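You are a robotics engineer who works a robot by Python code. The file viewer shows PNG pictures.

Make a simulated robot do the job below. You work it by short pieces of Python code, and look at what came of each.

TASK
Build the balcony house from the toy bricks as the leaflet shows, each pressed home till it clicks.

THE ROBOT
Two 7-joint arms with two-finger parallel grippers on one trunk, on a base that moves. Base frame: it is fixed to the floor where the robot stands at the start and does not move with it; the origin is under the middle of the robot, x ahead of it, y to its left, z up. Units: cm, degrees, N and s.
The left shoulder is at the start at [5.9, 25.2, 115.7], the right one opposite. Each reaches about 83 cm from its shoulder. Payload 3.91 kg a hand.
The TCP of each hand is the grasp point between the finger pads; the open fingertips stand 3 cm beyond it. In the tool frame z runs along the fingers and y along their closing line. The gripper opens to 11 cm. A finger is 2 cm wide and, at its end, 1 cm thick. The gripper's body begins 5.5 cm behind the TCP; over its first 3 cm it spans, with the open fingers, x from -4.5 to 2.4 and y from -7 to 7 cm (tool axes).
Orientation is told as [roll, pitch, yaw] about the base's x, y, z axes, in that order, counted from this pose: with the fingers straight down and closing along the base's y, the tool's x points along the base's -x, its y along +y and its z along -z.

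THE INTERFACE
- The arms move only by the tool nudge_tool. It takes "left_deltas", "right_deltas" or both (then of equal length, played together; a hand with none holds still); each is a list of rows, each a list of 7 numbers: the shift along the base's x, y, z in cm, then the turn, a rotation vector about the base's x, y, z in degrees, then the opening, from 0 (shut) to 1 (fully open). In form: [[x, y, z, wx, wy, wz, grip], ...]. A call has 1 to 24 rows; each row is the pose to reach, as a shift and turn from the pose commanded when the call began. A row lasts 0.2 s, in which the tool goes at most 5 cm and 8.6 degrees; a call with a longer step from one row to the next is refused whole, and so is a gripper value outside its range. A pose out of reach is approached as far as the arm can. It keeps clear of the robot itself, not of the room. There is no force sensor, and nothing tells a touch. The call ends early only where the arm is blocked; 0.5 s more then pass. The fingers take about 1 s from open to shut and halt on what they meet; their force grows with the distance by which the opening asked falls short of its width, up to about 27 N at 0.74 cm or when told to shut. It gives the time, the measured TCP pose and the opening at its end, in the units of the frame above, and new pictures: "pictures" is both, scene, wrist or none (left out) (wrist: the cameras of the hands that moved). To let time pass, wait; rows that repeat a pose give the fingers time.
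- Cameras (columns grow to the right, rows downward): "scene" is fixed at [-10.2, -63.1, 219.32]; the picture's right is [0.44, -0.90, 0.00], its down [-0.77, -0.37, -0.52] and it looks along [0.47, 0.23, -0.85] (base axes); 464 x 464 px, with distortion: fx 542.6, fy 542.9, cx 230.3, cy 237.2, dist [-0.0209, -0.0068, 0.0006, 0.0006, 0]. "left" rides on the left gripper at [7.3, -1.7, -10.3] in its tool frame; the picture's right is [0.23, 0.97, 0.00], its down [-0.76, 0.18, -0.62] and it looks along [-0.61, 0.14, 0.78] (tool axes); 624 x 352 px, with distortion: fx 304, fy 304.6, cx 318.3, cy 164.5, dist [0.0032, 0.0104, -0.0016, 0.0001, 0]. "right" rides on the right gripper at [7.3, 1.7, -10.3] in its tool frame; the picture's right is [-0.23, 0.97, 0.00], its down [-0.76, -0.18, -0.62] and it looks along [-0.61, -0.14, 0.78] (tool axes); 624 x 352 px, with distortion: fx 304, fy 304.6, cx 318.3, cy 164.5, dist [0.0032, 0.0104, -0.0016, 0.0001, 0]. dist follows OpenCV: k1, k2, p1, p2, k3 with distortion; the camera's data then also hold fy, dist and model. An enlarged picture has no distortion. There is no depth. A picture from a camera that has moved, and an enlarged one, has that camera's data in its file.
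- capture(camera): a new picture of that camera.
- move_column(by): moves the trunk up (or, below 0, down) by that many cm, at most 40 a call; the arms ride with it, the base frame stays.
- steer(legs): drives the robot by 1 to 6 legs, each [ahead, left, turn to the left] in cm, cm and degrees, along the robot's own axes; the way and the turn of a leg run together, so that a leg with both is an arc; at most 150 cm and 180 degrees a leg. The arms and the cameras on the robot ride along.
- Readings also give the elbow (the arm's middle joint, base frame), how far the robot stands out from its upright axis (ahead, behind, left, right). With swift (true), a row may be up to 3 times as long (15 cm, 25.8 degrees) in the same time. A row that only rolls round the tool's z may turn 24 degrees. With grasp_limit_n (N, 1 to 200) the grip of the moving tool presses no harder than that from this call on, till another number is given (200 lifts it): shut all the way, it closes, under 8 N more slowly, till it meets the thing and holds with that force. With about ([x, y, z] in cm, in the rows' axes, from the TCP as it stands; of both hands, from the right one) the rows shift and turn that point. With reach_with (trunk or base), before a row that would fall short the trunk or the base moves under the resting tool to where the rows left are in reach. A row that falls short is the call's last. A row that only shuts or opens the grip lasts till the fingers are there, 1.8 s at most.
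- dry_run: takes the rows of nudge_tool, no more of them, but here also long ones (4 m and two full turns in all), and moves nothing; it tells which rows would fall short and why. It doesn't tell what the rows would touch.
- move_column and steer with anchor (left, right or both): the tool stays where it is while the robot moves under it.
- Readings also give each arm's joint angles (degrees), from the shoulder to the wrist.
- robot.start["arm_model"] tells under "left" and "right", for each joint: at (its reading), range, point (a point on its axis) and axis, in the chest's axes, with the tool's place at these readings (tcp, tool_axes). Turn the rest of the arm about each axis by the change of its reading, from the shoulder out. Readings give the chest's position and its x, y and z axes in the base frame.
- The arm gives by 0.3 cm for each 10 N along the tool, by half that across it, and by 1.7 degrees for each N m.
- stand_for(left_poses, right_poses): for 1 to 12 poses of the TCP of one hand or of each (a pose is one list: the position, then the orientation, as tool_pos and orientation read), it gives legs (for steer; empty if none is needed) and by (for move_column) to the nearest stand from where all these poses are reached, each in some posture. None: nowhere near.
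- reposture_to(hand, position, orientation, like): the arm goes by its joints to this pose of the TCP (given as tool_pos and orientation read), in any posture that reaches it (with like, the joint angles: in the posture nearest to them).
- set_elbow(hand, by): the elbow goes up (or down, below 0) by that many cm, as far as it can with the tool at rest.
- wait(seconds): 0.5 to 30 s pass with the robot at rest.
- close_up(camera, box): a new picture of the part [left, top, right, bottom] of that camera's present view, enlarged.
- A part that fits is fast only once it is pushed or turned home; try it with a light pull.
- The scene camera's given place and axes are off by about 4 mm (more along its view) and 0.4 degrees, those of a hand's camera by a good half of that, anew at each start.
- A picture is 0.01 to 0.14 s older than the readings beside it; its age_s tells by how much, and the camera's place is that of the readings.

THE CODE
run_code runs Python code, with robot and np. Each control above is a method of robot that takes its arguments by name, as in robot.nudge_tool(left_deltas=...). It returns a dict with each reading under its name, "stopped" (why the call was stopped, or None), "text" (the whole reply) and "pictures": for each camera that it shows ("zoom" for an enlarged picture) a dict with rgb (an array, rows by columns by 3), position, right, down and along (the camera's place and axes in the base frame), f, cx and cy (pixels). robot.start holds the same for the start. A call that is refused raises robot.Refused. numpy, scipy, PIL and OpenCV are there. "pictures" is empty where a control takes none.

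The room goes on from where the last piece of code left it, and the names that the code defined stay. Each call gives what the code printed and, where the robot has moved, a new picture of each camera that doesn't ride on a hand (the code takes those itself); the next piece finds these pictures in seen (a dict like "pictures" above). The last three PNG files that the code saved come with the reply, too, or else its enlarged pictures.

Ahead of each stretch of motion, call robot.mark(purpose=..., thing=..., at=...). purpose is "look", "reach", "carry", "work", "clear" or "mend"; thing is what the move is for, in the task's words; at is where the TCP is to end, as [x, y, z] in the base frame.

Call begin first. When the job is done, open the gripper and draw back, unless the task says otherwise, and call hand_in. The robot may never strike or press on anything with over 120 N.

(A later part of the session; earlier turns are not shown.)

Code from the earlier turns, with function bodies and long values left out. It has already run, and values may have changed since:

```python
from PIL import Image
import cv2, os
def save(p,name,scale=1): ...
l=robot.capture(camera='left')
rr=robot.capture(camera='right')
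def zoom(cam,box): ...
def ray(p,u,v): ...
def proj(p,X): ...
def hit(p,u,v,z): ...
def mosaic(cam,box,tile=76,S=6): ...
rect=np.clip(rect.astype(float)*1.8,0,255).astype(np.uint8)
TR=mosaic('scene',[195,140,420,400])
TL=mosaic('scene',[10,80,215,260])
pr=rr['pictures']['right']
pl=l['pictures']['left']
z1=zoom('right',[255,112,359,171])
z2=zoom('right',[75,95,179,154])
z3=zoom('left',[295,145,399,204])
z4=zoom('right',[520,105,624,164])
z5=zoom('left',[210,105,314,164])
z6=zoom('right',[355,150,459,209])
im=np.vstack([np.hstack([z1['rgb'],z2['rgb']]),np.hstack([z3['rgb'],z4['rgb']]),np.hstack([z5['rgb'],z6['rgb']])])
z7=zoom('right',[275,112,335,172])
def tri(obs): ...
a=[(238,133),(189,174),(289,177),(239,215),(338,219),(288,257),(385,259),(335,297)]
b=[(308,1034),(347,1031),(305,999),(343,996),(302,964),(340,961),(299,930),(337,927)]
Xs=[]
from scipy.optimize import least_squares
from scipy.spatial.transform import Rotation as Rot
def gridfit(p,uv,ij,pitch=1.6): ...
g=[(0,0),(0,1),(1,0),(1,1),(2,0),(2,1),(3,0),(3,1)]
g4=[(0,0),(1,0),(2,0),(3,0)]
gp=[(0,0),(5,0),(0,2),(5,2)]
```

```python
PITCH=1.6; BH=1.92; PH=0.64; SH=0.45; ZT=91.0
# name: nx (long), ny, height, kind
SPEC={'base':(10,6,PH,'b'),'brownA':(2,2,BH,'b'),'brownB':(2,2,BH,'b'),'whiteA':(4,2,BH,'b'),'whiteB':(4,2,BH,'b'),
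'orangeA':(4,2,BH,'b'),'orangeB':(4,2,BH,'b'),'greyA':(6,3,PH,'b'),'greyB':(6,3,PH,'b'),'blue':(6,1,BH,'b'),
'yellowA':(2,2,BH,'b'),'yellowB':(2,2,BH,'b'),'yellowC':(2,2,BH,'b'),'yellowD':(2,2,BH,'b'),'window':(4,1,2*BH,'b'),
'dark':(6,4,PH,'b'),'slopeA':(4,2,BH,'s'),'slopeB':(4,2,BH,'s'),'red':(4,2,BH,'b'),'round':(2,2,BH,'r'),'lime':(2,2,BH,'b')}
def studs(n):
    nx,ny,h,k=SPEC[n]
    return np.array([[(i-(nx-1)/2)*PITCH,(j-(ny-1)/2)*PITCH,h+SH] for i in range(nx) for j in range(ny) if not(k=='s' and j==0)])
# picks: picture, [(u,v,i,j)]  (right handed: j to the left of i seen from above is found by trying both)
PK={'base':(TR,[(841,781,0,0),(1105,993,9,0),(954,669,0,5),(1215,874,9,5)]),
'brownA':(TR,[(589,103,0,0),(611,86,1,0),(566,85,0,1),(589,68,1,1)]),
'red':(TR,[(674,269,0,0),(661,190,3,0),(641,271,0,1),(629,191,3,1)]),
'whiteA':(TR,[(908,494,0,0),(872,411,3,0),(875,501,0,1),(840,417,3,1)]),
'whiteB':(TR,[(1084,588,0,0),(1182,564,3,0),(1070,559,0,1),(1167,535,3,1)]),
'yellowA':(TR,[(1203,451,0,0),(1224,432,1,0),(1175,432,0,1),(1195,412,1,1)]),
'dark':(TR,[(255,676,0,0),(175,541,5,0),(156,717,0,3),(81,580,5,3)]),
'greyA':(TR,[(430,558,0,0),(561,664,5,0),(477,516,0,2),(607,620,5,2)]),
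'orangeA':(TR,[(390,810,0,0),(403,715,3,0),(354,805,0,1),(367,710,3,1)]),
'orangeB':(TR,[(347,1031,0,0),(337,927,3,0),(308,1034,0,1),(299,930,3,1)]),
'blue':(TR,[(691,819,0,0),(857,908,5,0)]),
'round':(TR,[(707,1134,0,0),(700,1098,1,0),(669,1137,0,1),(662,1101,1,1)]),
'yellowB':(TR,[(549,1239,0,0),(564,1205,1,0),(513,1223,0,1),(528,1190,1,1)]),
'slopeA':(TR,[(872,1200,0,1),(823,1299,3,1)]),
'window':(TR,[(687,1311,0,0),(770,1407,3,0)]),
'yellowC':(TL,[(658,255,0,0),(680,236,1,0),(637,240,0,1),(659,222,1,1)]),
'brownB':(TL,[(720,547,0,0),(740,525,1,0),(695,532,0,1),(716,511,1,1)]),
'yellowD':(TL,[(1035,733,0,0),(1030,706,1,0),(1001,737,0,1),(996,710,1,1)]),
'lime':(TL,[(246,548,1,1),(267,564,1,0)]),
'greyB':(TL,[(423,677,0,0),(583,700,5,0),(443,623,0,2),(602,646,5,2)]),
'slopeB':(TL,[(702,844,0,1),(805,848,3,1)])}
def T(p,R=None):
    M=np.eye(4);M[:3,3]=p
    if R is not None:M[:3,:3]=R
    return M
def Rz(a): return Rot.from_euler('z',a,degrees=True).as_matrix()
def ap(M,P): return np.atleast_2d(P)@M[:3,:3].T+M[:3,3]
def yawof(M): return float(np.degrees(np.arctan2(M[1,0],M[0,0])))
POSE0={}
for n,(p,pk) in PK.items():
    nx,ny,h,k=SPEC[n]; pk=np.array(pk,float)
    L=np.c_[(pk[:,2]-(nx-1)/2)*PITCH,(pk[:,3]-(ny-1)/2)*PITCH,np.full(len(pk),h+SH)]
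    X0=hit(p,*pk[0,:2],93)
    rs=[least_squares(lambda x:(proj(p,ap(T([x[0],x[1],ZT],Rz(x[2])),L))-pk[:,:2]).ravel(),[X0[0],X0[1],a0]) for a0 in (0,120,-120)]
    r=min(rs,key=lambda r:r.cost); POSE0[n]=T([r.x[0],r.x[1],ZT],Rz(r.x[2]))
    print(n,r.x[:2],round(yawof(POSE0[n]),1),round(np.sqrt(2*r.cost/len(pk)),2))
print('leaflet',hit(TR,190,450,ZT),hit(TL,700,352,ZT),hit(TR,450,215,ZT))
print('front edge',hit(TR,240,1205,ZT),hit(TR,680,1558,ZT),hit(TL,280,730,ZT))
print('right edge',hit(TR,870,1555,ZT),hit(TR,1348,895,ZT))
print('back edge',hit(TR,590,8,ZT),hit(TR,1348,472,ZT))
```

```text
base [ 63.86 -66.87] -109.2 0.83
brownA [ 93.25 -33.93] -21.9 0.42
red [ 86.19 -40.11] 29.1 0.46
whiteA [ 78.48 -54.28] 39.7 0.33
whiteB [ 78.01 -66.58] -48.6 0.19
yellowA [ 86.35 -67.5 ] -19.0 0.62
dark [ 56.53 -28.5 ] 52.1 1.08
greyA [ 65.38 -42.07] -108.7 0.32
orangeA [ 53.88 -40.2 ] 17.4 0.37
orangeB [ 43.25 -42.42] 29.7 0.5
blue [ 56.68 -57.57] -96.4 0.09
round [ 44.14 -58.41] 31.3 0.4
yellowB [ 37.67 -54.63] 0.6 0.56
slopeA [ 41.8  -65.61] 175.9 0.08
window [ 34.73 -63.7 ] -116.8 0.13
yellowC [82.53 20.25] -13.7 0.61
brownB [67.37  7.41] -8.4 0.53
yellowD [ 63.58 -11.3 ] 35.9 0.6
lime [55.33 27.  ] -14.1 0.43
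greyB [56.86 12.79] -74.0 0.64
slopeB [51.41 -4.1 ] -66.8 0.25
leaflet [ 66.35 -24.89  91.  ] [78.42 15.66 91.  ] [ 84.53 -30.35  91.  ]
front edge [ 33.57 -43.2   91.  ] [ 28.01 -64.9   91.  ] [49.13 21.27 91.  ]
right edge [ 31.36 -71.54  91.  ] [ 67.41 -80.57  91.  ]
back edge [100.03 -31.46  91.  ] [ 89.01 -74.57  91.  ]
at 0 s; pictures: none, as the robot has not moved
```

```python
def q(**k):
    try:
        r=robot.stand_for(**k); print(r['text'].replace('\n',' | ')[:600])
    except robot.Refused as e: print('ref',e)
q(right_poses=[[63.9,-66.9,96,0,0,-19],[63.9,-66.9,112,0,0,-19]])
q(right_poses=[[93.3,-34.9,95,0,0,-22]])
q(right_poses=[[86.8,-68.5,95,0,0,-19]])
q(right_poses=[[86.8,-68.5,95,0,0,-19],[93.3,-34.9,95,0,0,-22],[63.9,-66.9,96,0,0,-19],[63.9,-66.9,112,0,0,-19]])
q(left_poses=[[82.5,19.3,95,0,0,-14]])
r=robot.dry_run(right_deltas=[[93.3-27.7,-34.9+37.6,95-116.8,0,0,-22,1]]); print(r['text'])
r=robot.dry_run(right_deltas=[[63.9-27.7,-66.9+37.6,96-116.8,0,0,-19,1]]); print(r['text'])
r=robot.dry_run(left_deltas=[[82.5-29.9,19.3,95-124.7,0,0,-14,1]]); print(r['text'])
```

```text
legs: [[22.5, -7.5, 0.0]] | by: 0.0
legs: [[22.5, -7.5, 0.0], [0.0, 0.0, 60.0]] | by: 0.0
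legs: [[15.0, -37.5, 0.0], [0.0, 0.0, 60.0]] | by: 0.0
legs: [[15.0, -37.5, 0.0], [0.0, 0.0, 60.0]] | by: 0.0
legs: [[22.5, 0.0, 0.0], [0.0, 0.0, -15.0]] | by: 0.0
right hand would fall short: row 1 (row 1: joint 2 at its end (1 is at the shoulder); short by 29.6 cm and 9.0 degrees; no clear posture reaches the last pose from here; it does with the base 30.0 cm ahead and 0.0 to the left; with reach_with the robot looks for a place from which the rows are in reach)
right hand would fall short: row 1 (row 1: the arm is stretched; short by 8.1 cm and 3.0 degrees; no clear posture reaches the last pose from here; it does with the base 20.0 cm ahead and 0.0 to the left; with reach_with the robot looks for a place from which the rows are in reach)
left hand would fall short: row 1 (row 1: joint 7 at its end (1 is at the shoulder); short by 16.4 cm and 3.0 degrees; no clear posture reaches the last pose from here; it does with the base 20.0 cm ahead and 0.0 to the left; with reach_with the robot looks for a place from which the rows are in reach)
at 0 s; pictures: scene
```

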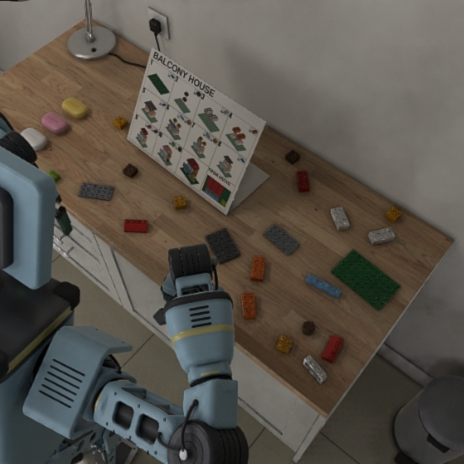

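```python
p=zoom('scene',[0,264,200,464]); p2=zoom('scene',[264,264,464,464])
def br(im,g=1.6): return np.clip(im.astype(float)*g,0,255).astype(np.uint8)
Image.fromarray(br(np.hstack([p['rgb'],p2['rgb']]),2)).resize((1856,928),Image.LANCZOS).save('a.png')
p3=zoom('right',[0,0,208,176]); p4=zoom('right',[208,0,624,100]);p5=zoom('left',[100,0,624,260])
Image.fromarray(br(np.vstack([p3['rgb'],p4['rgb'],p5['rgb']]))).save('b.png')
for z in (0,15,30): print(z,proj(p,[[0,0,z],[28,0,z],[0,-28,z],[28,-28,z]])*2)
```

```text
0 [[ 435.07  876.96]
 [ 611.37  572.9 ]
 [ 728.99 1038.5 ]
 [ 892.46  715.45]]
15 [[ 393.24  842.64]
 [ 583.11  521.91]
 [ 705.84 1014.07]
 [ 881.28  671.96]]
30 [[345.47 803.45]
 [551.13 464.18]
 [679.3  986.05]
 [868.58 622.53]]
at 0 s; pictures: a.png, b.png
```

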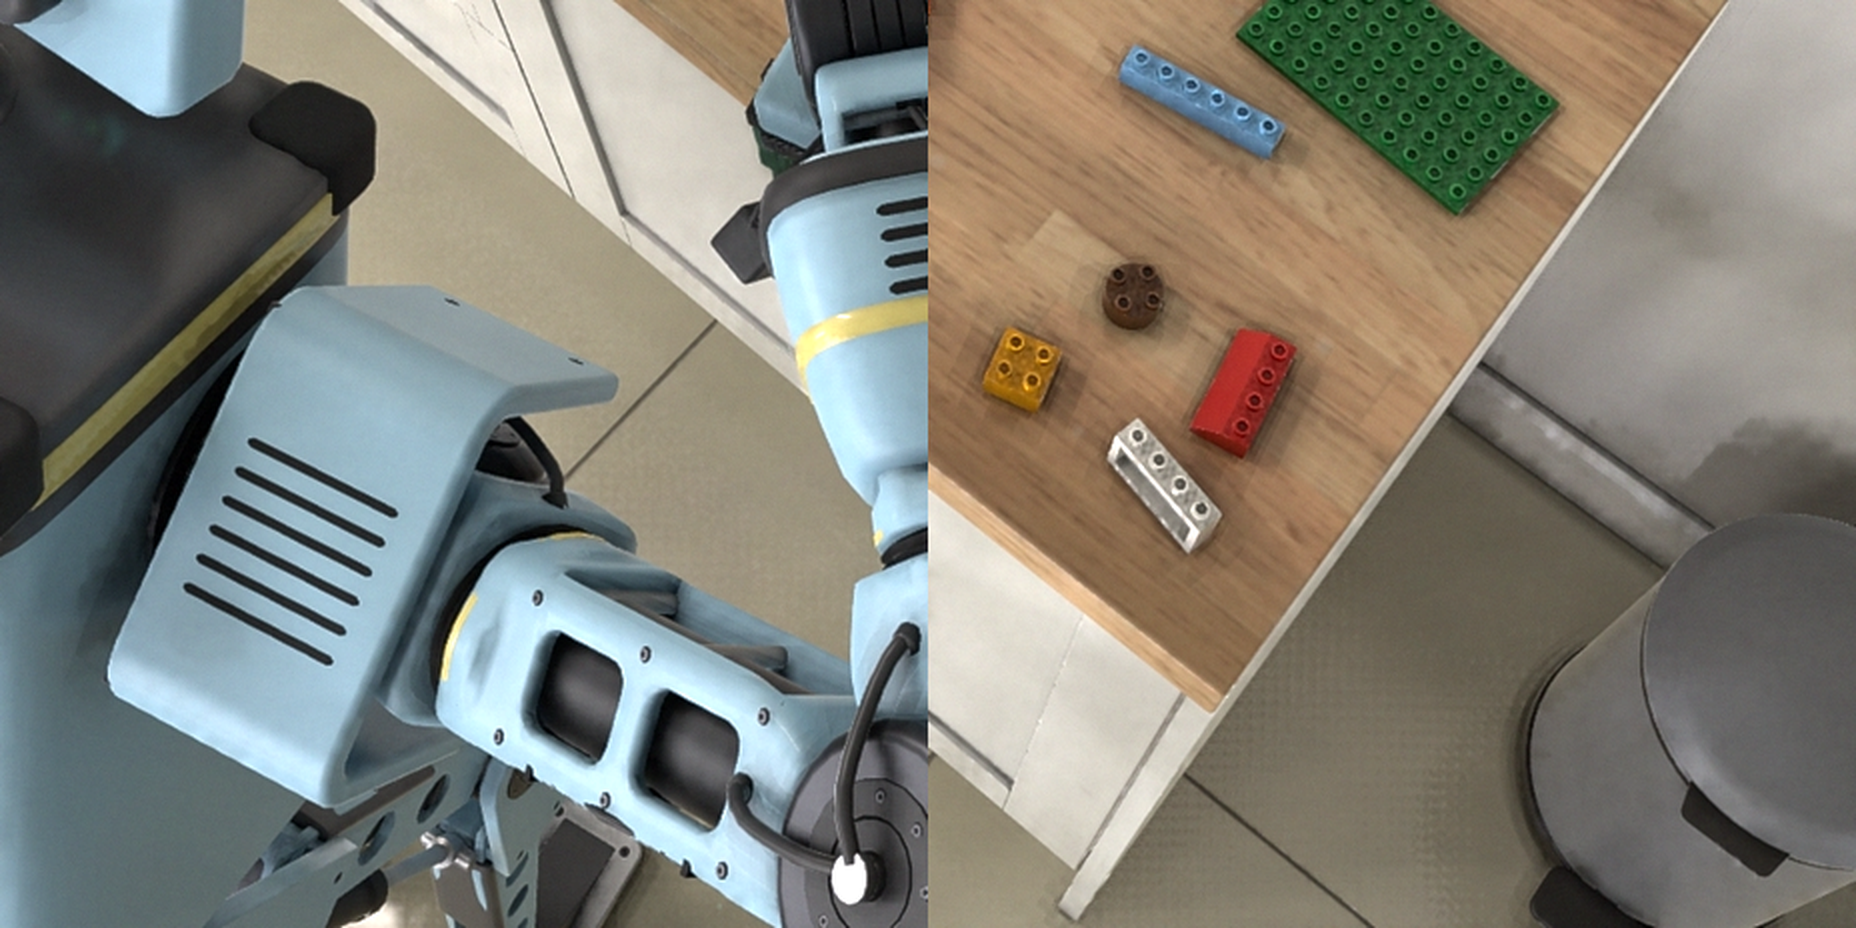

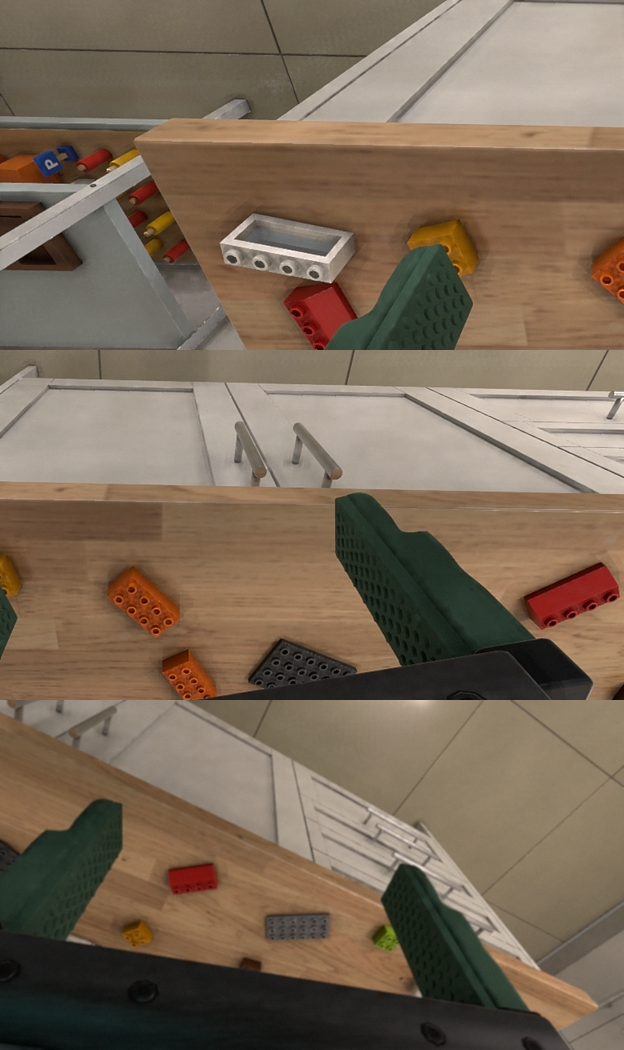

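```python
for uv in [(352,280),(565,420),(570,470),(640,545),(700,592),(845,665),(645,850),(600,928),(575,800),(520,780),(700,900),(770,900),(450,920),(390,880)]:
    print(uv,[hit(p,uv[0]/2,uv[1]/2,z)[:2] for z in (0,15,30,45)])
A=np.radians(-14.0); nv=np.array([np.cos(A),np.sin(A),0]); tv=np.array([-np.sin(A),np.cos(A),0])
def nt(X): return np.array([X@nv,X@tv,X[2]])
print('leg',nt(hit(p2,(1070-928)/2,915/2,0)))
print('skirting',nt(hit(p2,(1455-928)/2,420/2,0)))
print('plinth',nt(hit(p,720/2,320/2,0)),nt(hit(p,400/2,60/2,0)))
pz=zoom('scene',[60,390,170,464]); Image.fromarray(br(pz['rgb'],1.8)).resize((928,928),Image.LANCZOS).save('a.png')
pz2=zoom('scene',[130,280,206,356]); Image.fromarray(br(pz2['rgb'],1.4)).save('b.png')
```

```text
(352, 280) [array([41.01, 36.25]), array([37.5 , 29.46]), array([34.  , 22.66]), array([30.5 , 15.87])]
(565, 420) [array([38.11, 11.07]), array([34.81,  5.99]), array([31.5 ,  0.92]), array([28.2 , -4.15])]
(570, 470) [array([34.33,  8.19]), array([31.29,  3.32]), array([28.24, -1.56]), array([25.2 , -6.43])]
(640, 545) [array([31.23, -0.99]), array([28.39, -5.23]), array([25.56, -9.48]), array([ 22.73, -13.73])]
(700, 592) [array([29.94, -7.87]), array([ 27.2 , -11.64]), array([ 24.45, -15.42]), array([ 21.71, -19.2 ])]
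(845, 665) [array([ 29.96, -22.32]), array([ 27.21, -25.11]), array([ 24.46, -27.9 ]), array([ 21.72, -30.69])]
(645, 850) [array([  9.39, -14.55]), array([  8.05, -17.87]), array([  6.71, -21.19]), array([  5.37, -24.51])]
(600, 928) [array([  2.57, -14.35]), array([  1.69, -17.68]), array([  0.82, -21.02]), array([ -0.05, -24.35])]
(575, 800) [array([10.25, -7.21]), array([  8.85, -11.03]), array([  7.45, -14.85]), array([  6.06, -18.67])]
(520, 780) [array([ 9.61, -2.17]), array([ 8.25, -6.34]), array([  6.9 , -10.51]), array([  5.54, -14.67])]
(700, 900) [array([  8.01, -20.64]), array([  6.76, -23.55]), array([  5.52, -26.45]), array([  4.27, -29.36])]
(770, 900) [array([ 10.52, -25.84]), array([  9.1 , -28.39]), array([  7.69, -30.94]), array([  6.27, -33.48])]
(450, 920) [array([-2.28, -2.94]), array([-2.82, -7.06]), array([ -3.36, -11.17]), array([ -3.9 , -15.28])]
(390, 880) [array([-1.83,  3.23]), array([-2.4, -1.3]), array([-2.98, -5.84]), array([ -3.55, -10.38])]
leg [ 46.99 -60.74   0.  ]
skirting [103.3  -62.68   0.  ]
plinth [50.27 15.82  0.  ] [49.61 58.94  0.  ]
at 0 s; pictures: a.png, b.png
```

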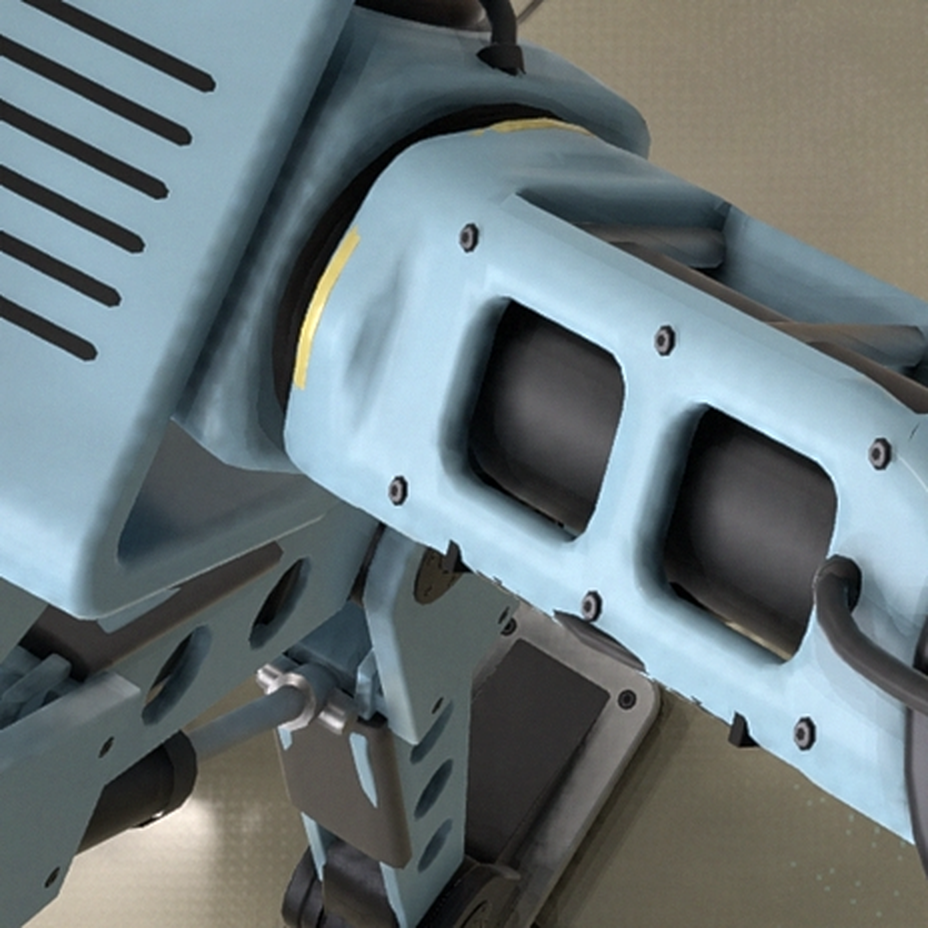

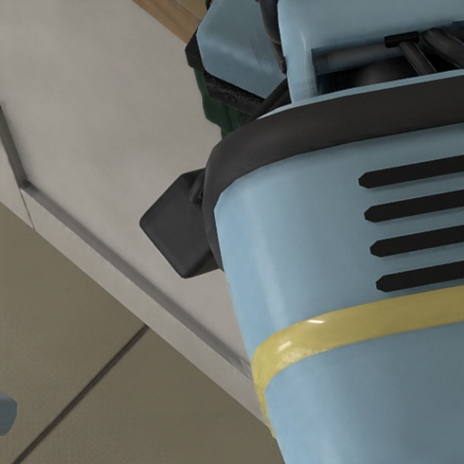

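```python
def hity(p,u,v,y):
    d=ray(p,u,v); o=np.array(p['position']); return o+d*(y-o[1])/d[1]
for y in (-12,-15,-18): print('knee',hity(pz,435/2,575/2,y),'hip',hity(pz,100/2,745/2,y),'chestcorner',hity(p,372/2,120/2,y), 'head',hity(p,240/2,70/2,y+5))
print('toe',hit(pz,660/2,690/2,2))
# handles
ph=zoom('right',[340,10,444,69]); ph2=zoom('scene',[40,220,116,296]); ph3=zoom('left',[350,60,500,144])
Image.fromarray(br(np.vstack([ph['rgb'],ph3['rgb']]),1.3)).save('b.png')
# leaflet check
def leaf_affine(c_left,c_front,c_right):
    # corners of base bottom: left=(0,6) front=(10,6) right=(10,0)
    c_left,c_front,c_right=map(np.array,(c_left,c_front,c_right))
    ex=(c_front-c_left)/10; ey=(c_front-c_right)/6
    return ex,ey,c_front
im=rect.copy()
def drawbox(im,ex,ey,cf,ez,c0,c1,r0,r1,z0,z1,col):
    P=lambda c,r,z:tuple(np.round((cf+ex*(c-10)+ey*(r-6)+np.array([0,-ez*z]))*16).astype(int))
    for z in (z0,z1):
        for (a,b) in [((c0,r0),(c1,r0)),((c1,r0),(c1,r1)),((c1,r1),(c0,r1)),((c0,r1),(c0,r0))]:
            if z==z0 and not(a[0]==b[0]==c1 or a[1]==b[1]==r1): continue
            cv2.line(im,P(*a,z),P(*b,z),col,1,cv2.LINE_AA,4)
    for c,r in [(c1,r0),(c1,r1),(c0,r1)]: cv2.line(im,P(c,r,z0),P(c,r,z1),col,1,cv2.LINE_AA,4)
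def panel(off,sc,cl,cf,cr,boxes):
    f=lambda c:np.array(c)/sc+np.array(off)
    ex,ey,cf=leaf_affine(f(cl),f(cf),f(cr))
    # ortho: |ez|^2 from rows of rotation
    s2=ex[0]**2+ey[0]**2; sine=np.sqrt((ex[1]**2+ey[1]**2)/s2); ez=np.sqrt(s2*(1-sine**2))/1.6
    for b in boxes: drawbox(im,ex,ey,cf,ez,*b,(0,0,255))
z0=0.64
panel((600,200),1,(644,390),(974,529),(1114,410),[(0,10,0,6,0,z0),(3,5,0,2,z0,z0+1.92),(3,5,0,2,z0+1.92,z0+3.84)])
panel((600,200),1,(1244,407),(1540,530),(1664,425),[(0,10,0,6,0,z0),(3,5,0,2,z0+1.92,z0+3.84),(1,3,0,4,z0,z0+1.92),(5,7,0,4,z0,z0+1.92)])
panel((1150,750),1.5,(1110,662),(1453,806),(1600,684),[(0,10,0,6,0,z0),(5,7,0,4,z0,z0+1.92),(1,7,5,6,5.12,7.04),(2,6,3,4,5.12,8.96),(1,3,0,2,7.04,8.96),(5,7,0,2,7.04,8.96)])
a1=cv2.resize(im[380:760,1200:2300],None,fx=1.6,fy=1.6,interpolation=cv2.INTER_CUBIC); a2=cv2.resize(im[880:1310,1830:2270],None,fx=2.2,fy=2.2,interpolation=cv2.INTER_CUBIC)
Image.fromarray(a1).save('c.png');Image.fromarray(a2).save('d.png')
```

```text
knee [  6.21 -12.    35.22] hip [ -5.43 -12.    60.59] chestcorner [ 21.26 -12.   114.64] head [ 19.64  -7.   118.34]
knee [  5.24 -15.    46.03] hip [ -5.71 -15.    69.9 ] chestcorner [ 19.41 -15.   120.79] head [ 18.04 -10.   123.74]
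knee [  4.28 -18.    56.84] hip [ -5.99 -18.    79.22] chestcorner [ 17.56 -18.   126.93] head [ 16.45 -13.   129.14]
toe [  9.36 -14.66   2.  ]
at 0 s; pictures: b.png, c.png, d.png
```

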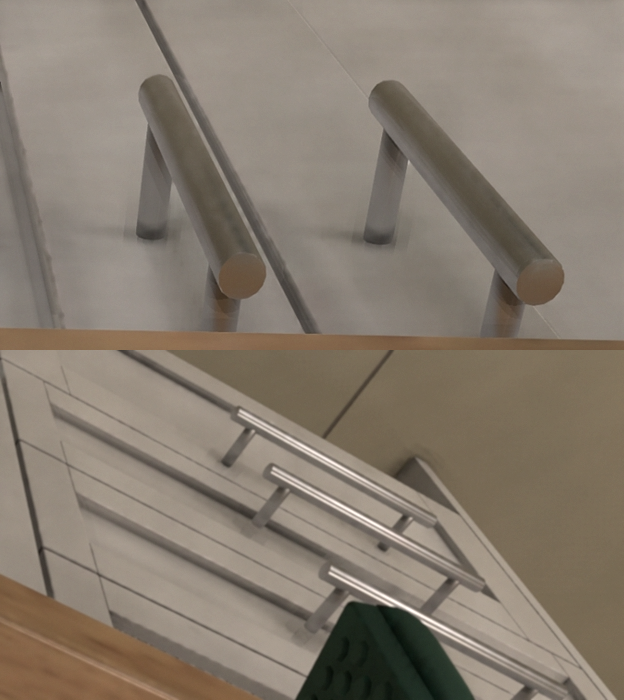

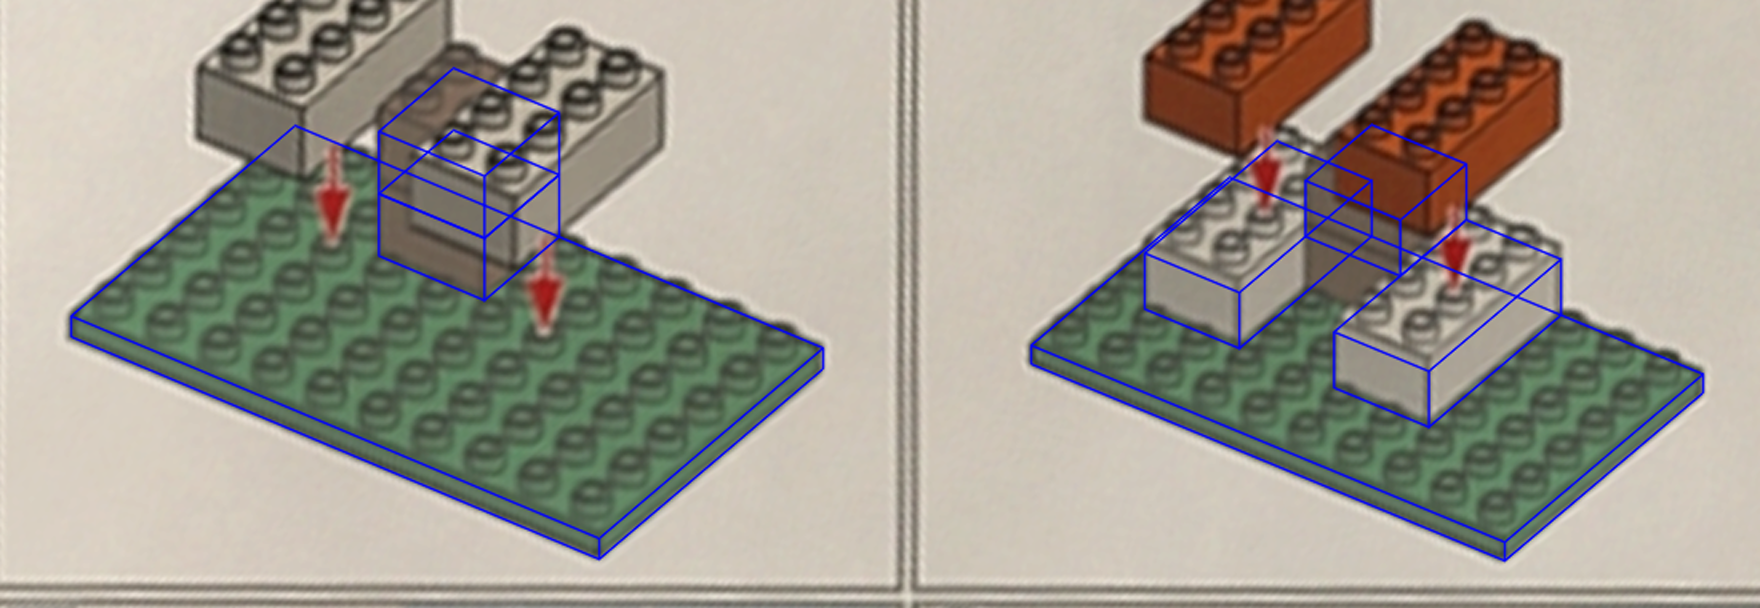

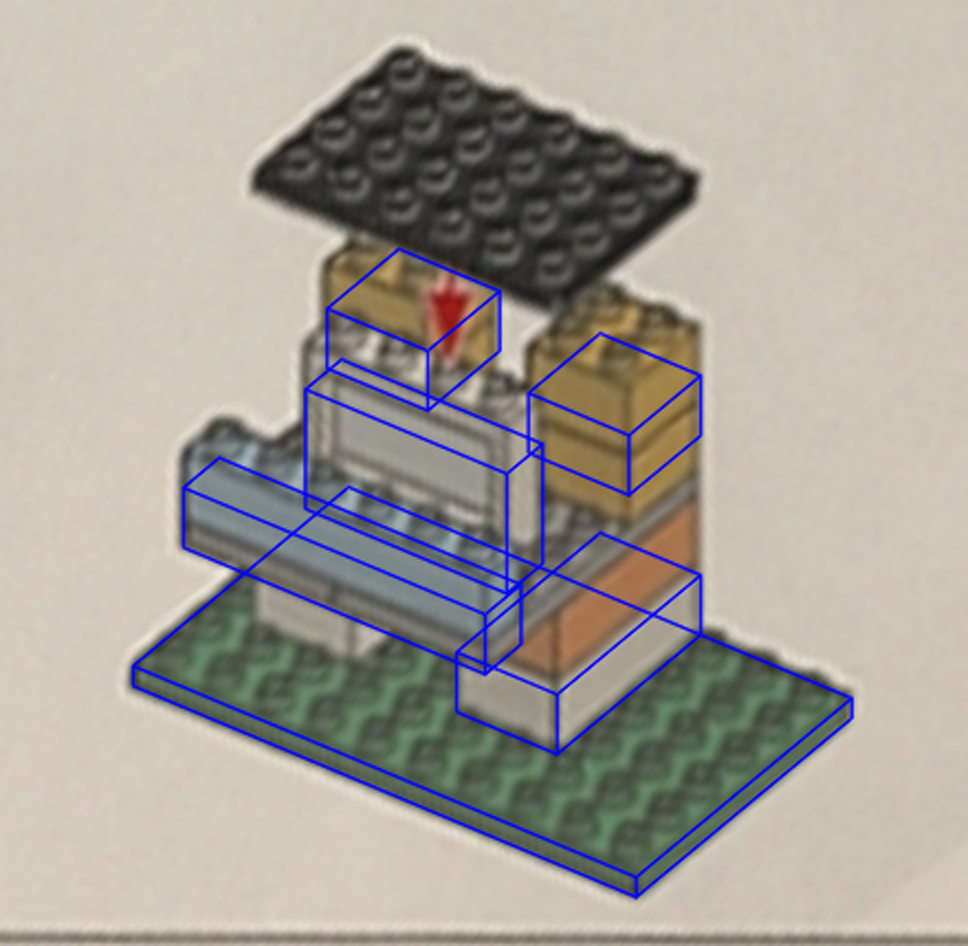

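```python
f1=zoom('right',[150,115,254,174]); f2=zoom('right',[400,62,504,121]); f3=zoom('right',[60,110,260,260]); f4=zoom('right',[410,60,620,230])
Image.fromarray(br(np.vstack([np.hstack([f1['rgb'],f2['rgb']]),np.hstack([f3['rgb'],f4['rgb']])]),1.8)).save('a.png')
pz=zoom('scene',[20,175,96,251]); Image.fromarray(br(pz['rgb'],1.8)).resize((928,928),Image.LANCZOS).save('b.png')
R0=np.diag([-1.,1,-1])
def toolR(o): return Rot.from_euler('xyz',o,degrees=True).as_matrix()@R0
def toolT(r,h='right'): return T(r[h+'_tool_pos'],toolR(r[h+'_orientation']))
def camT(p): 
    R=np.c_[p['right'],p['down'],p['along']]; u,s,vt=np.linalg.svd(R); return T(p['position'],u@vt)
TC=np.linalg.inv(toolT(robot.start))@camT(pr); print(np.round(TC,4))
print(rr.keys(), robot.start['right_tool_pos'],robot.start['right_orientation'])
TCl=np.linalg.inv(toolT(robot.start,'left'))@camT(pl); print(np.round(TCl,4))
```

```text
[[ -0.23  -0.76  -0.61   7.26]
 [  0.97  -0.18  -0.14   1.61]
 [ -0.    -0.62   0.78 -10.37]
 [  0.     0.     0.     1.  ]]
dict_keys(['stopped', 'text', 'taken', 'pictures']) [27.72, -37.59, 116.82] [0.0, 0.0, 0.0]
[[  0.23  -0.76  -0.61   7.21]
 [  0.97   0.18   0.14  -1.86]
 [  0.    -0.62   0.78 -10.22]
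 [  0.     0.     0.     1.  ]]
at 0 s; pictures: a.png, b.png
```

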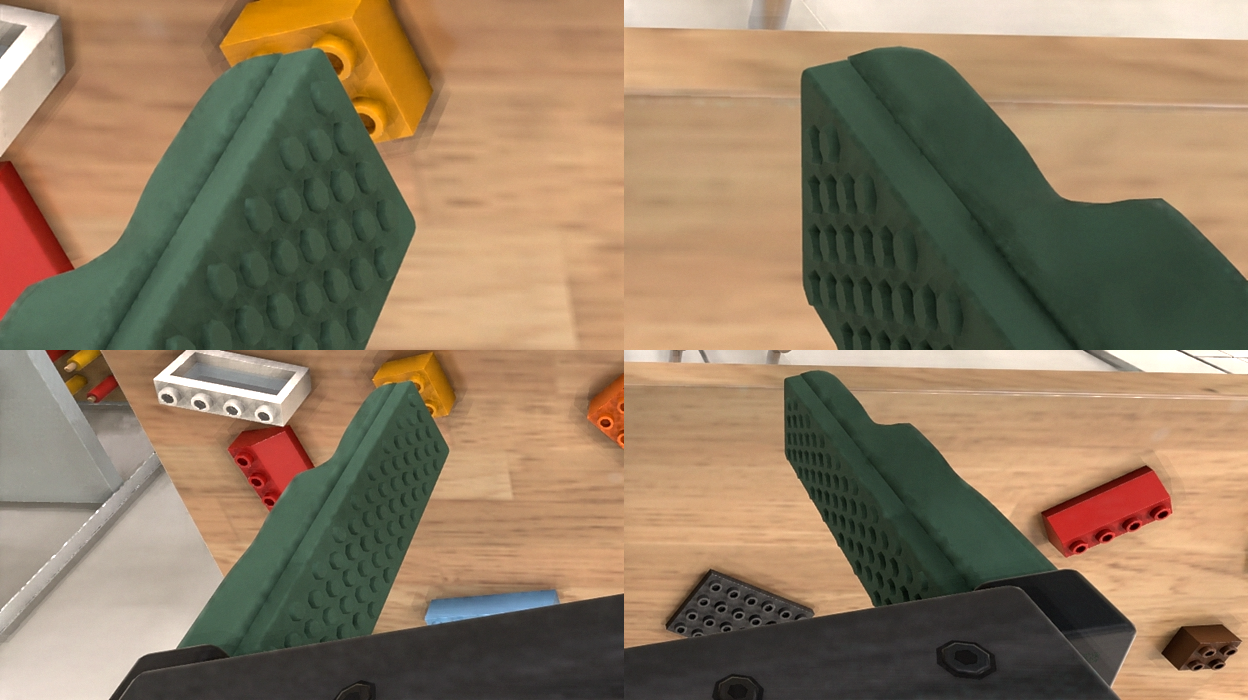

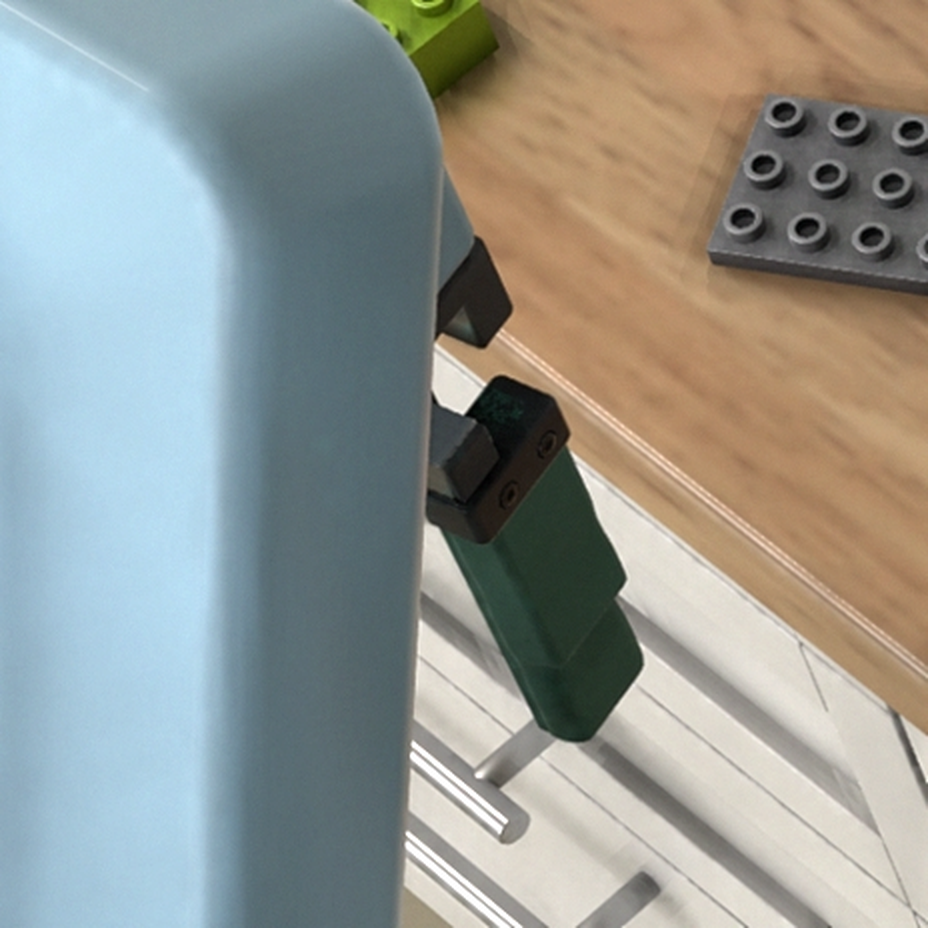

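```python
np.set_printoptions(precision=3,suppress=True,linewidth=160)
TC_N=T([7.3,1.7,-10.3],TC[:3,:3]); print(TC[:3,:3])
Ttool=camT(pr)@np.linalg.inv(TC_N)
for pz_,uv,y in [(f1,(322,47),-5.51),(f1,(418,225),-5.51),(f2,(177,71),5.51),(f2,(182,301),5.51)]:
    d=Ttool[:3,:3].T@ray(pz_,*uv); o=TC_N[:3,3]
    print(o+d*(y-o[1])/d[1], o+d*(3-o[2])/d[2])
lib=r'''
import numpy as np, cv2
from scipy.optimize import least_squares
from scipy.spatial.transform import Rotation as Rot
from scipy.ndimage import map_coordinates, gaussian_filter
G=dict(ri=0.30,ro=0.47,sh=0.45,gap=0.01,lip=0.4)
def dT(x,c=np.zeros(3)):
    R=Rot.from_rotvec(np.radians(x[3:6])).as_matrix(); M=np.eye(4); M[:3,:3]=R; M[:3,3]=x[:3]+c-R@c; return M
def boxplanes(lo,hi):
    return np.array([[1,0,0,hi[0]],[-1,0,0,-lo[0]],[0,1,0,hi[1]],[0,-1,0,-lo[1]],[0,0,1,hi[2]],[0,0,-1,-lo[2]]],float)
def solid(n):
    nx,ny,h,k=SPEC[n]; a=nx*.8-G['gap']; b=ny*.8-G['gap']
    P=boxplanes([-a,-b,0],[a,b,h])
    if k=='s':
        v=np.array([0,-(h-G['lip']),b]); v/=np.linalg.norm(v); P=np.vstack([P,[*v,v@np.array([0,0,h])]])
    if k=='r':
        P=np.vstack([P]+[[np.cos(t),np.sin(t),0,a] for t in np.arange(16)*np.pi/8])
    return P
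def feats(n,edges=True,nc=14):
    # rows: point(3), tangent(3), outward hint(3), kind (0 hole,1 edge,2 stud outer), id
    nx,ny,h,k=SPEC[n]; F=[]
    for si,s in enumerate(studs(n)):
        s=s.copy(); s[2]=h+G['sh']
        for t in np.arange(nc)*2*np.pi/nc:
            e=np.array([np.cos(t),np.sin(t),0]); F.append([*(s+G['ri']*e),-e[1],e[0],0,*e,0,si])
    if edges and k!='r':
        a=nx*.8-G['gap']; b=ny*.8-G['gap']; yb=0 if k=='s' else -b; hl=G['lip'] if k=='s' else h
        E=[((-a,yb,h),(a,yb,h)),((-a,b,h),(a,b,h)),((-a,yb,h),(-a,b,h)),((a,yb,h),(a,b,h))]
        E+=[((-a,-b,0),(a,-b,0)),((-a,b,0),(a,b,0)),((-a,-b,0),(-a,b,0)),((a,-b,0),(a,b,0))]
        E+=[((x,b,0),(x,b,h)) for x in(-a,a)]+[((x,-b,0),(x,-b,hl)) for x in(-a,a)]
        if k=='s': E+=[((x,-b,hl),(x,0,h)) for x in(-a,a)]+[((-a,-b,hl),(a,-b,hl))]
        for ei,(A,B) in enumerate(E):
            A=np.array(A,float);B=np.array(B,float);L=np.linalg.norm(B-A);m=max(1,int(L/0.3))
            for s in (np.arange(m)+.5)/m: F.append([*(A+s*(B-A)),*((B-A)/L),0,0,0,1,ei])
    return np.array(F)
def blocked(o,P,planes,M,eps=0.03):
    Mi=np.linalg.inv(M); o_=ap(Mi,o)[0]; D=ap(Mi,P)-o_
    den=D@planes[:,:3].T; num=(planes[:,3]-eps)-planes[:,:3]@o_
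    with np.errstate(divide='ignore',invalid='ignore'): t=num/den
    t0=np.where(den<0,t,-np.inf).max(1); t1=np.where(den>0,t,np.inf).min(1)
    return (t0<t1)&(t0<1)&(t1>0)
def gripper_occ(Tt,gap):
    g=gap/2
    return [(boxplanes([-1.1,g-.03,-6],[1.1,g+1.15,3.08]),Tt),(boxplanes([-1.1,-g-1.15,-6],[1.1,-g+.03,3.08]),Tt),
            (boxplanes([-1.25,g,-6],[1.25,g+1.7,1.0]),Tt),(boxplanes([-1.25,-g-1.7,-6],[1.25,-g,1.0]),Tt),
            (boxplanes([-4.5,-7,-9],[2.5,7,-5.3]),Tt)]
def prep(p):
    if '_im' not in p:
        im=np.log(p['rgb'].astype(np.float32)+12); p['_im']=np.stack([gaussian_filter(im[...,c],1.0) for c in range(3)])
    return p['_im']
def match(p,P,Tn,Hn,kind,rng):
    uv=proj(p,P); t=proj(p,P+0.01*Tn)-uv; tl=np.linalg.norm(t,axis=1); t/=tl[:,None]+1e-12
    nrm=np.c_[t[:,1],-t[:,0]]; hh=proj(p,P+0.01*Hn)-uv
    nrm*=np.where((hh*nrm).sum(1)<0,-1,1)[:,None]
    sc=p['f']/((P-p['position'])@p['along'])
    r=max(2.5,rng*np.median(sc)); H,W=p['rgb'].shape[:2]; m=r+4
    ok=(uv[:,0]>m)&(uv[:,0]<W-m)&(uv[:,1]>m)&(uv[:,1]<H-m)&(tl>0.002*sc)
    idx=np.where(ok)[0]
    if len(idx)==0: return idx,None,None,None
    s=np.arange(-r-.5,r+.51,0.5); im=prep(p); prof=0
    for w in (-1.5,0,1.5):
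        C=uv[idx,None,:]+s[None,:,None]*nrm[idx,None,:]+w*t[idx,None,:]
        prof=prof+np.stack([map_coordinates(im[c],[C[...,1],C[...,0]],order=1) for c in range(3)])/3
    g=np.gradient(prof,0.5,axis=2)
    sco=np.where((kind[idx]==0)[:,None],g.mean(0),np.sqrt((g**2).mean(0)))
    k=(sco*(1-0.4*(s/r)**2))[:,1:-1].argmax(1)+1; ar=np.arange(len(idx))
    for _ in range(2):
        k=np.clip(k+np.where(sco[ar,k+1]>sco[ar,k],1,np.where(sco[ar,k-1]>sco[ar,k],-1,0)),1,len(s)-2)
    a,b,c=sco[ar,k-1],sco[ar,k],sco[ar,k+1]
    good=(b>=a)&(b>=c)&(b>0.015)
    off=s[k]+0.25*(a-c)/np.minimum(a-2*b+c,-1e-9)
    w=np.clip(b/0.06,0.3,1)
    idx=idx[good]
    return idx,uv[idx]+off[good,None]*nrm[idx],nrm[idx],w[good]
def fit(pics,group,M,occ=[],dof=(0,1,2,3,4,5),edges=True,rngs=(0.22,0.14,0.08,0.05,0.04),ew=0.5,prior=None):
    """group: [(name, local T)], M: pose of the group."""
    F=[]
    for gi,(n,L) in enumerate(group):
        f=feats(n,edges); f[:,:3]=ap(L,f[:,:3]); f[:,3:6]=f[:,3:6]@L[:3,:3].T; f[:,6:9]=f[:,6:9]@L[:3,:3].T; F.append(np.c_[f,np.full(len(f),gi)])
    F=np.vstack(F); dof=list(dof); M=M.copy(); M0=M.copy()
    for it,rng in enumerate(rngs):
        P=ap(M,F[:,:3]); Tn=F[:,3:6]@M[:3,:3].T; Hn=F[:,6:9]@M[:3,:3].T; obs=[]; cache={}
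        for p in pics:
            key=tuple(p['position'])
            if key not in cache:
                v=((P-p['position'])@p['along'])>1
                for n,L in group: v&=~blocked(p['position'],P,solid(n),M@L)
                for pl,Mo in occ: v&=~blocked(p['position'],P,pl,Mo,0)
                cache[key]=v
            v=cache[key].copy()
            if it<2 and (v&(F[:,9]==0)).sum()>20: v&=F[:,9]==0
            vi=np.where(v)[0]
            if len(vi)==0: continue
            idx,q,nr,w=match(p,P[vi],Tn[vi],Hn[vi],F[vi,9],rng)
            if len(idx): obs.append((p,vi[idx],q,nr,w*np.where(F[vi[idx],9]==0,1,ew)))
        if not obs: return M,dict(n=0,rms=9,obs=[],F=F,M=M,sd=np.full(6,9.))
        c=np.vstack([P[o[1]] for o in obs]).mean(0)
        def res(x):
            y=np.zeros(6); y[dof]=x; D=dT(y,c); out=[((proj(p,ap(D,P[i]))-q)*nr).sum(1)*w for p,i,q,nr,w in obs]
            E=D@M@np.linalg.inv(M0); pr_=np.r_[ap(E,c)[0]-c,np.degrees(Rot.from_matrix(E[:3,:3]).as_rotvec())]
            out.append(pr_*(np.array([.3,.3,.3,.1,.1,.1]) if prior is None else np.array(prior)))
            return np.concatenate(out)
        r=least_squares(res,np.zeros(len(dof)),loss='soft_l1' if it<2 else 'cauchy',f_scale=0.7,diff_step=None,x_scale=np.array([.1,.1,.1,1,1,1])[dof])
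        y=np.zeros(6); y[dof]=r.x; M=dT(y,c)@M
    e=r.fun[:-6]; sd=np.zeros(6); sd[dof]=np.sqrt(np.diag(np.linalg.inv(r.jac.T@r.jac)))*1.48*np.median(abs(e))
    return M,dict(n=len(e),rms=round(float(1.48*np.median(abs(e))),2),obs=obs,F=F,M=M,sd=sd)
def overlay(infos,pics,name,gain=1.5,cols=2):
    ims=[]
    for p in pics:
        im=np.ascontiguousarray(np.clip(p['rgb']*float(gain),0,255).astype(np.uint8))
        for info in infos:
            for pp,i,q,nr,w in info['obs']:
                if pp is p:
                    uv=proj(p,ap(info['M'],info['F'][i,:3])); e=abs(((uv-q)*nr).sum(1))
                    for u,ee in zip(uv,e): cv2.circle(im,tuple(np.round(u*16).astype(int)),16,(0,255,255) if ee<1.2 else (255,0,255),-1,cv2.LINE_AA,4)
        ims.append(im)
    H=max(i.shape[0] for i in ims);W=max(i.shape[1] for i in ims); cols=min(cols,len(ims)); rows=-(-len(ims)//cols)
    out=np.zeros((H*rows,W*cols,3),np.uint8)
    for k,im in enumerate(ims): out[k//cols*H:k//cols*H+im.shape[0],k%cols*W:k%cols*W+im.shape[1]]=im
    Image.fromarray(out).save(name)
'''
exec(lib)
I4=np.eye(4)
infos=[]
for n,pz_,uv,si in [('orangeB',z1,(189,174),0),('window',z2,(767-624,209),3),('slopeB',z4,(951-624,304),3),('dark',z6,(870-624,152),3),('greyB',z3,(193,147),15),('slopeB',z5,(226,232),3)]:
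    M=POSE0[n].copy(); s=ap(M,studs(n)[si])[0]; M[:3,3]+=hit(pz_,*uv,s[2])-s
    M2,info=fit([pz_],[(n,I4)],M); infos.append(info)
    print(n,M2[:3,3],M2[:3,3]-POSE0[n][:3,3],Rot.from_matrix(M2[:3,:3]).as_euler('xyz',True),info['n'],info['rms'],info['sd'])
overlay(infos,[z1,z2,z4,z6,z3,z5],'a.png')
```

```text
[[-0.227 -0.76  -0.609]
 [ 0.974 -0.177 -0.142]
 [-0.    -0.625  0.781]]
[ 1.049 -5.51   2.592] [ 0.85  -5.738  3.   ]
[-0.82  -5.51   2.588] [-1.08  -5.741  3.   ]
[0.604 5.51  3.572] [0.88  5.353 3.   ]
[-1.449  5.51   3.459] [-1.157  5.383  3.   ]
orangeB [ 43.983 -43.635  90.603] [ 0.732 -1.219 -0.397] [-0.751 -0.531 29.493] 219 0.4 [0.018 0.006 0.027 0.117 0.111 0.066]
window [ 35.127 -65.457  90.249] [ 0.4   -1.761 -0.751] [  -3.786   -2.021 -118.525] 123 0.45 [0.026 0.055 0.06  0.154 0.188 0.16 ]
slopeB [52.273 -4.986 90.595] [ 0.861 -0.888 -0.405] [ -0.889   0.046 -67.003] 173 0.59 [0.05  0.045 0.052 0.237 0.387 0.247]
dark [ 57.352 -29.64   90.695] [ 0.822 -1.135 -0.305] [-0.474 -0.27  51.589] 317 0.58 [0.034 0.006 0.035 0.111 0.127 0.093]
greyB [57.376 11.765 90.876] [ 0.512 -1.03  -0.124] [ -0.472  -0.162 -74.386] 390 0.84 [0.051 0.021 0.064 0.246 0.288 0.207]
slopeB [52.043 -5.159 90.601] [ 0.632 -1.061 -0.399] [ -0.555  -0.538 -67.527] 179 0.5 [0.043 0.005 0.06  0.301 0.364 0.213]
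at 0 s; pictures: a.png
```

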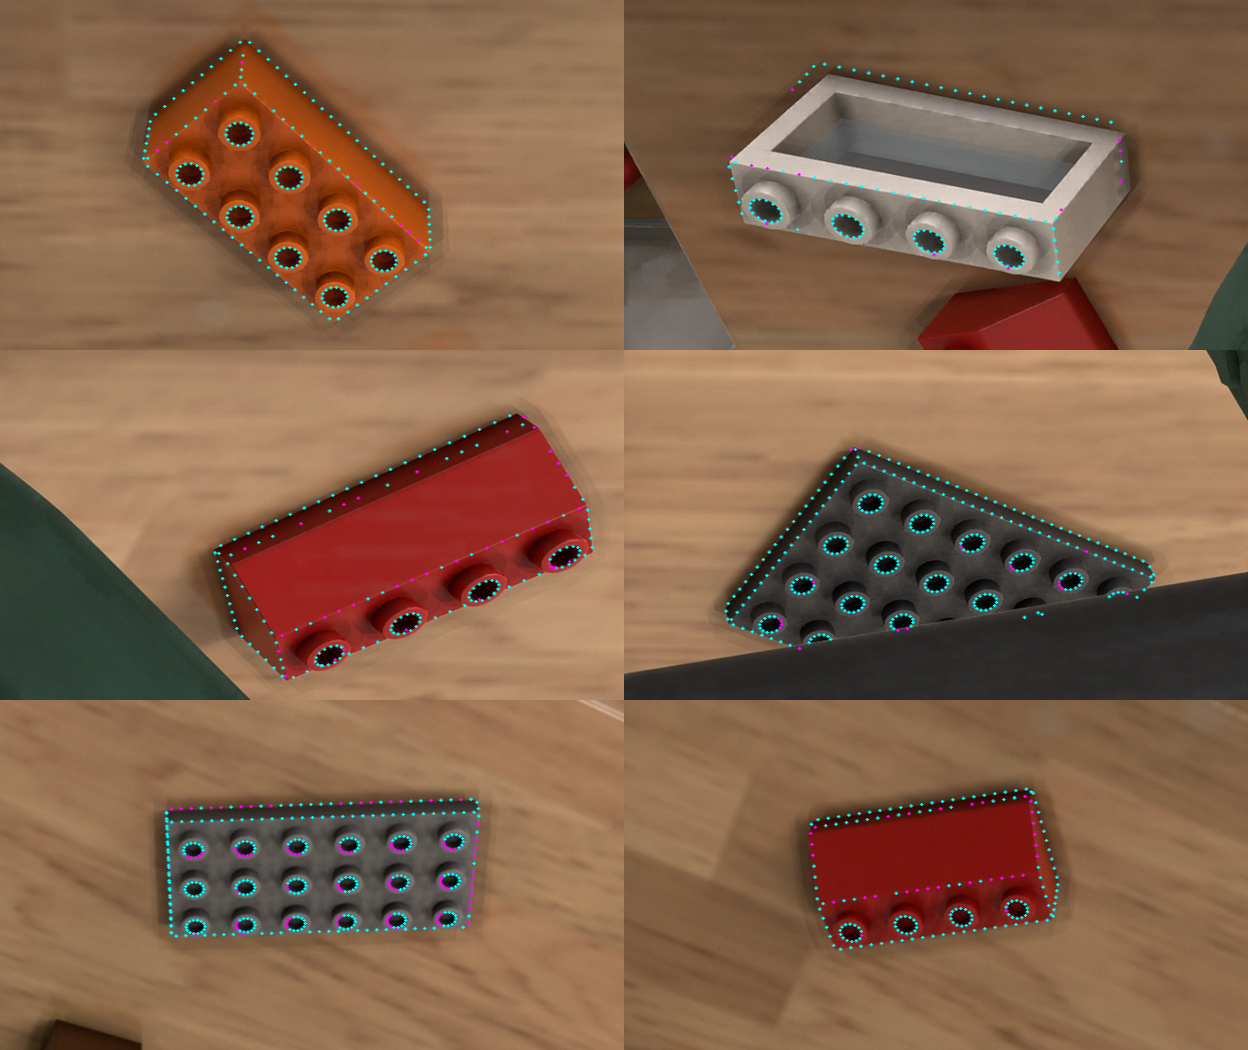

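```python
lib=lib.replace("im=np.log(p['rgb'].astype(np.float32)+12)","im=p['rgb'].astype(np.float32)+12").replace("g=np.gradient(prof,0.5,axis=2)","g=np.gradient(prof,0.5,axis=2)/prof.mean(axis=(0,2))[None,:,None]")
exec(lib)
for p_ in (z1,z2,z3,z4,z5,z6): p_.pop('_im',None)
Ms={}
for k,(n,pz_) in enumerate([('orangeB',z1),('window',z2),('slopeB',z4),('dark',z6)]): Ms[n]=(pz_,infos[k]['M'])
def geomfit(items,keys):
    data=[]
    for n,pics,M,occ in items:
        M,info=fit(pics,[(n,I4)],M,occ=occ,rngs=(0.1,0.08,0.06)); data.append((n,M,info))
    g0=np.array([G[k] for k in keys]); F0={n:feats(n) for n,_,_ in data}; J={}
    for n in F0:
        J[n]=[]
        for k in keys:
            G[k]+=1e-4; J[n].append((feats(n)[:,:3]-F0[n][:,:3])/1e-4); G[k]-=1e-4
    def res(x):
        out=[]
        for j,(n,M,info) in enumerate(data):
            P=F0[n][:,:3]+sum(x[i]*J[n][i] for i in range(len(keys)))
            P=ap(dT(x[len(keys)+6*j:len(keys)+6*j+6],M[:3,3])@M,P)
            out+=[((proj(p,P[i])-q)*nr).sum(1)*w for p,i,q,nr,w in info['obs']]
        return np.concatenate(out)
    r=least_squares(res,np.zeros(len(keys)+6*len(data)),loss='cauchy',f_scale=.7)
    print(dict(zip(keys,g0+r.x[:len(keys)])),1.48*np.median(abs(r.fun)))
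    for j,(n,M,info) in enumerate(data):
        M=dT(r.x[len(keys)+6*j:len(keys)+6*j+6],M[:3,3])@M; print(n,M[:3,3],Rot.from_matrix(M[:3,:3]).as_euler('xyz',True))
    return g0+r.x[:len(keys)]
geomfit([(n,[Ms[n][0]],Ms[n][1],[]) for n in ('orangeB','dark')],['ri','sh','gap'])
G['lip']=0.6
geomfit([(n,[Ms[n][0]],Ms[n][1],[]) for n in ('slopeB',)],['ri','sh','gap','lip'])
# window corners
for uv in [(729-624,161),(1054-624,222),(1060-624,281),(744-624,222)]: print(hit(z2,*uv,90.6+3.84))
for uv in [(828-624,74),(1122-624,133)]: print(hit(z2,*uv,90.6))
```

```text
{'ri': np.float64(0.29064443820854663), 'sh': np.float64(0.419649898254498), 'gap': np.float64(0.03041820794184214)} 0.20266886284329869
orangeB [ 43.794 -43.574  90.886] [-0.537 -0.2   29.386]
dark [ 57.112 -29.676  90.947] [-0.323 -0.055 51.556]
{'ri': np.float64(0.2926058171692515), 'sh': np.float64(0.4219146834198905), 'gap': np.float64(0.030188743935341336), 'lip': np.float64(0.6723219117120922)} 0.2735563219277209
slopeB [52.173 -5.095 90.745] [  0.082   0.136 -66.817]
[ 33.149 -67.672  94.44 ]
[ 36.041 -61.906  94.44 ]
[ 37.443 -62.649  94.44 ]
[ 34.534 -68.381  94.44 ]
[ 33.174 -67.672  90.6  ]
[ 36.048 -62.032  90.6  ]
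at 0 s; pictures: none, as the robot has not moved
```

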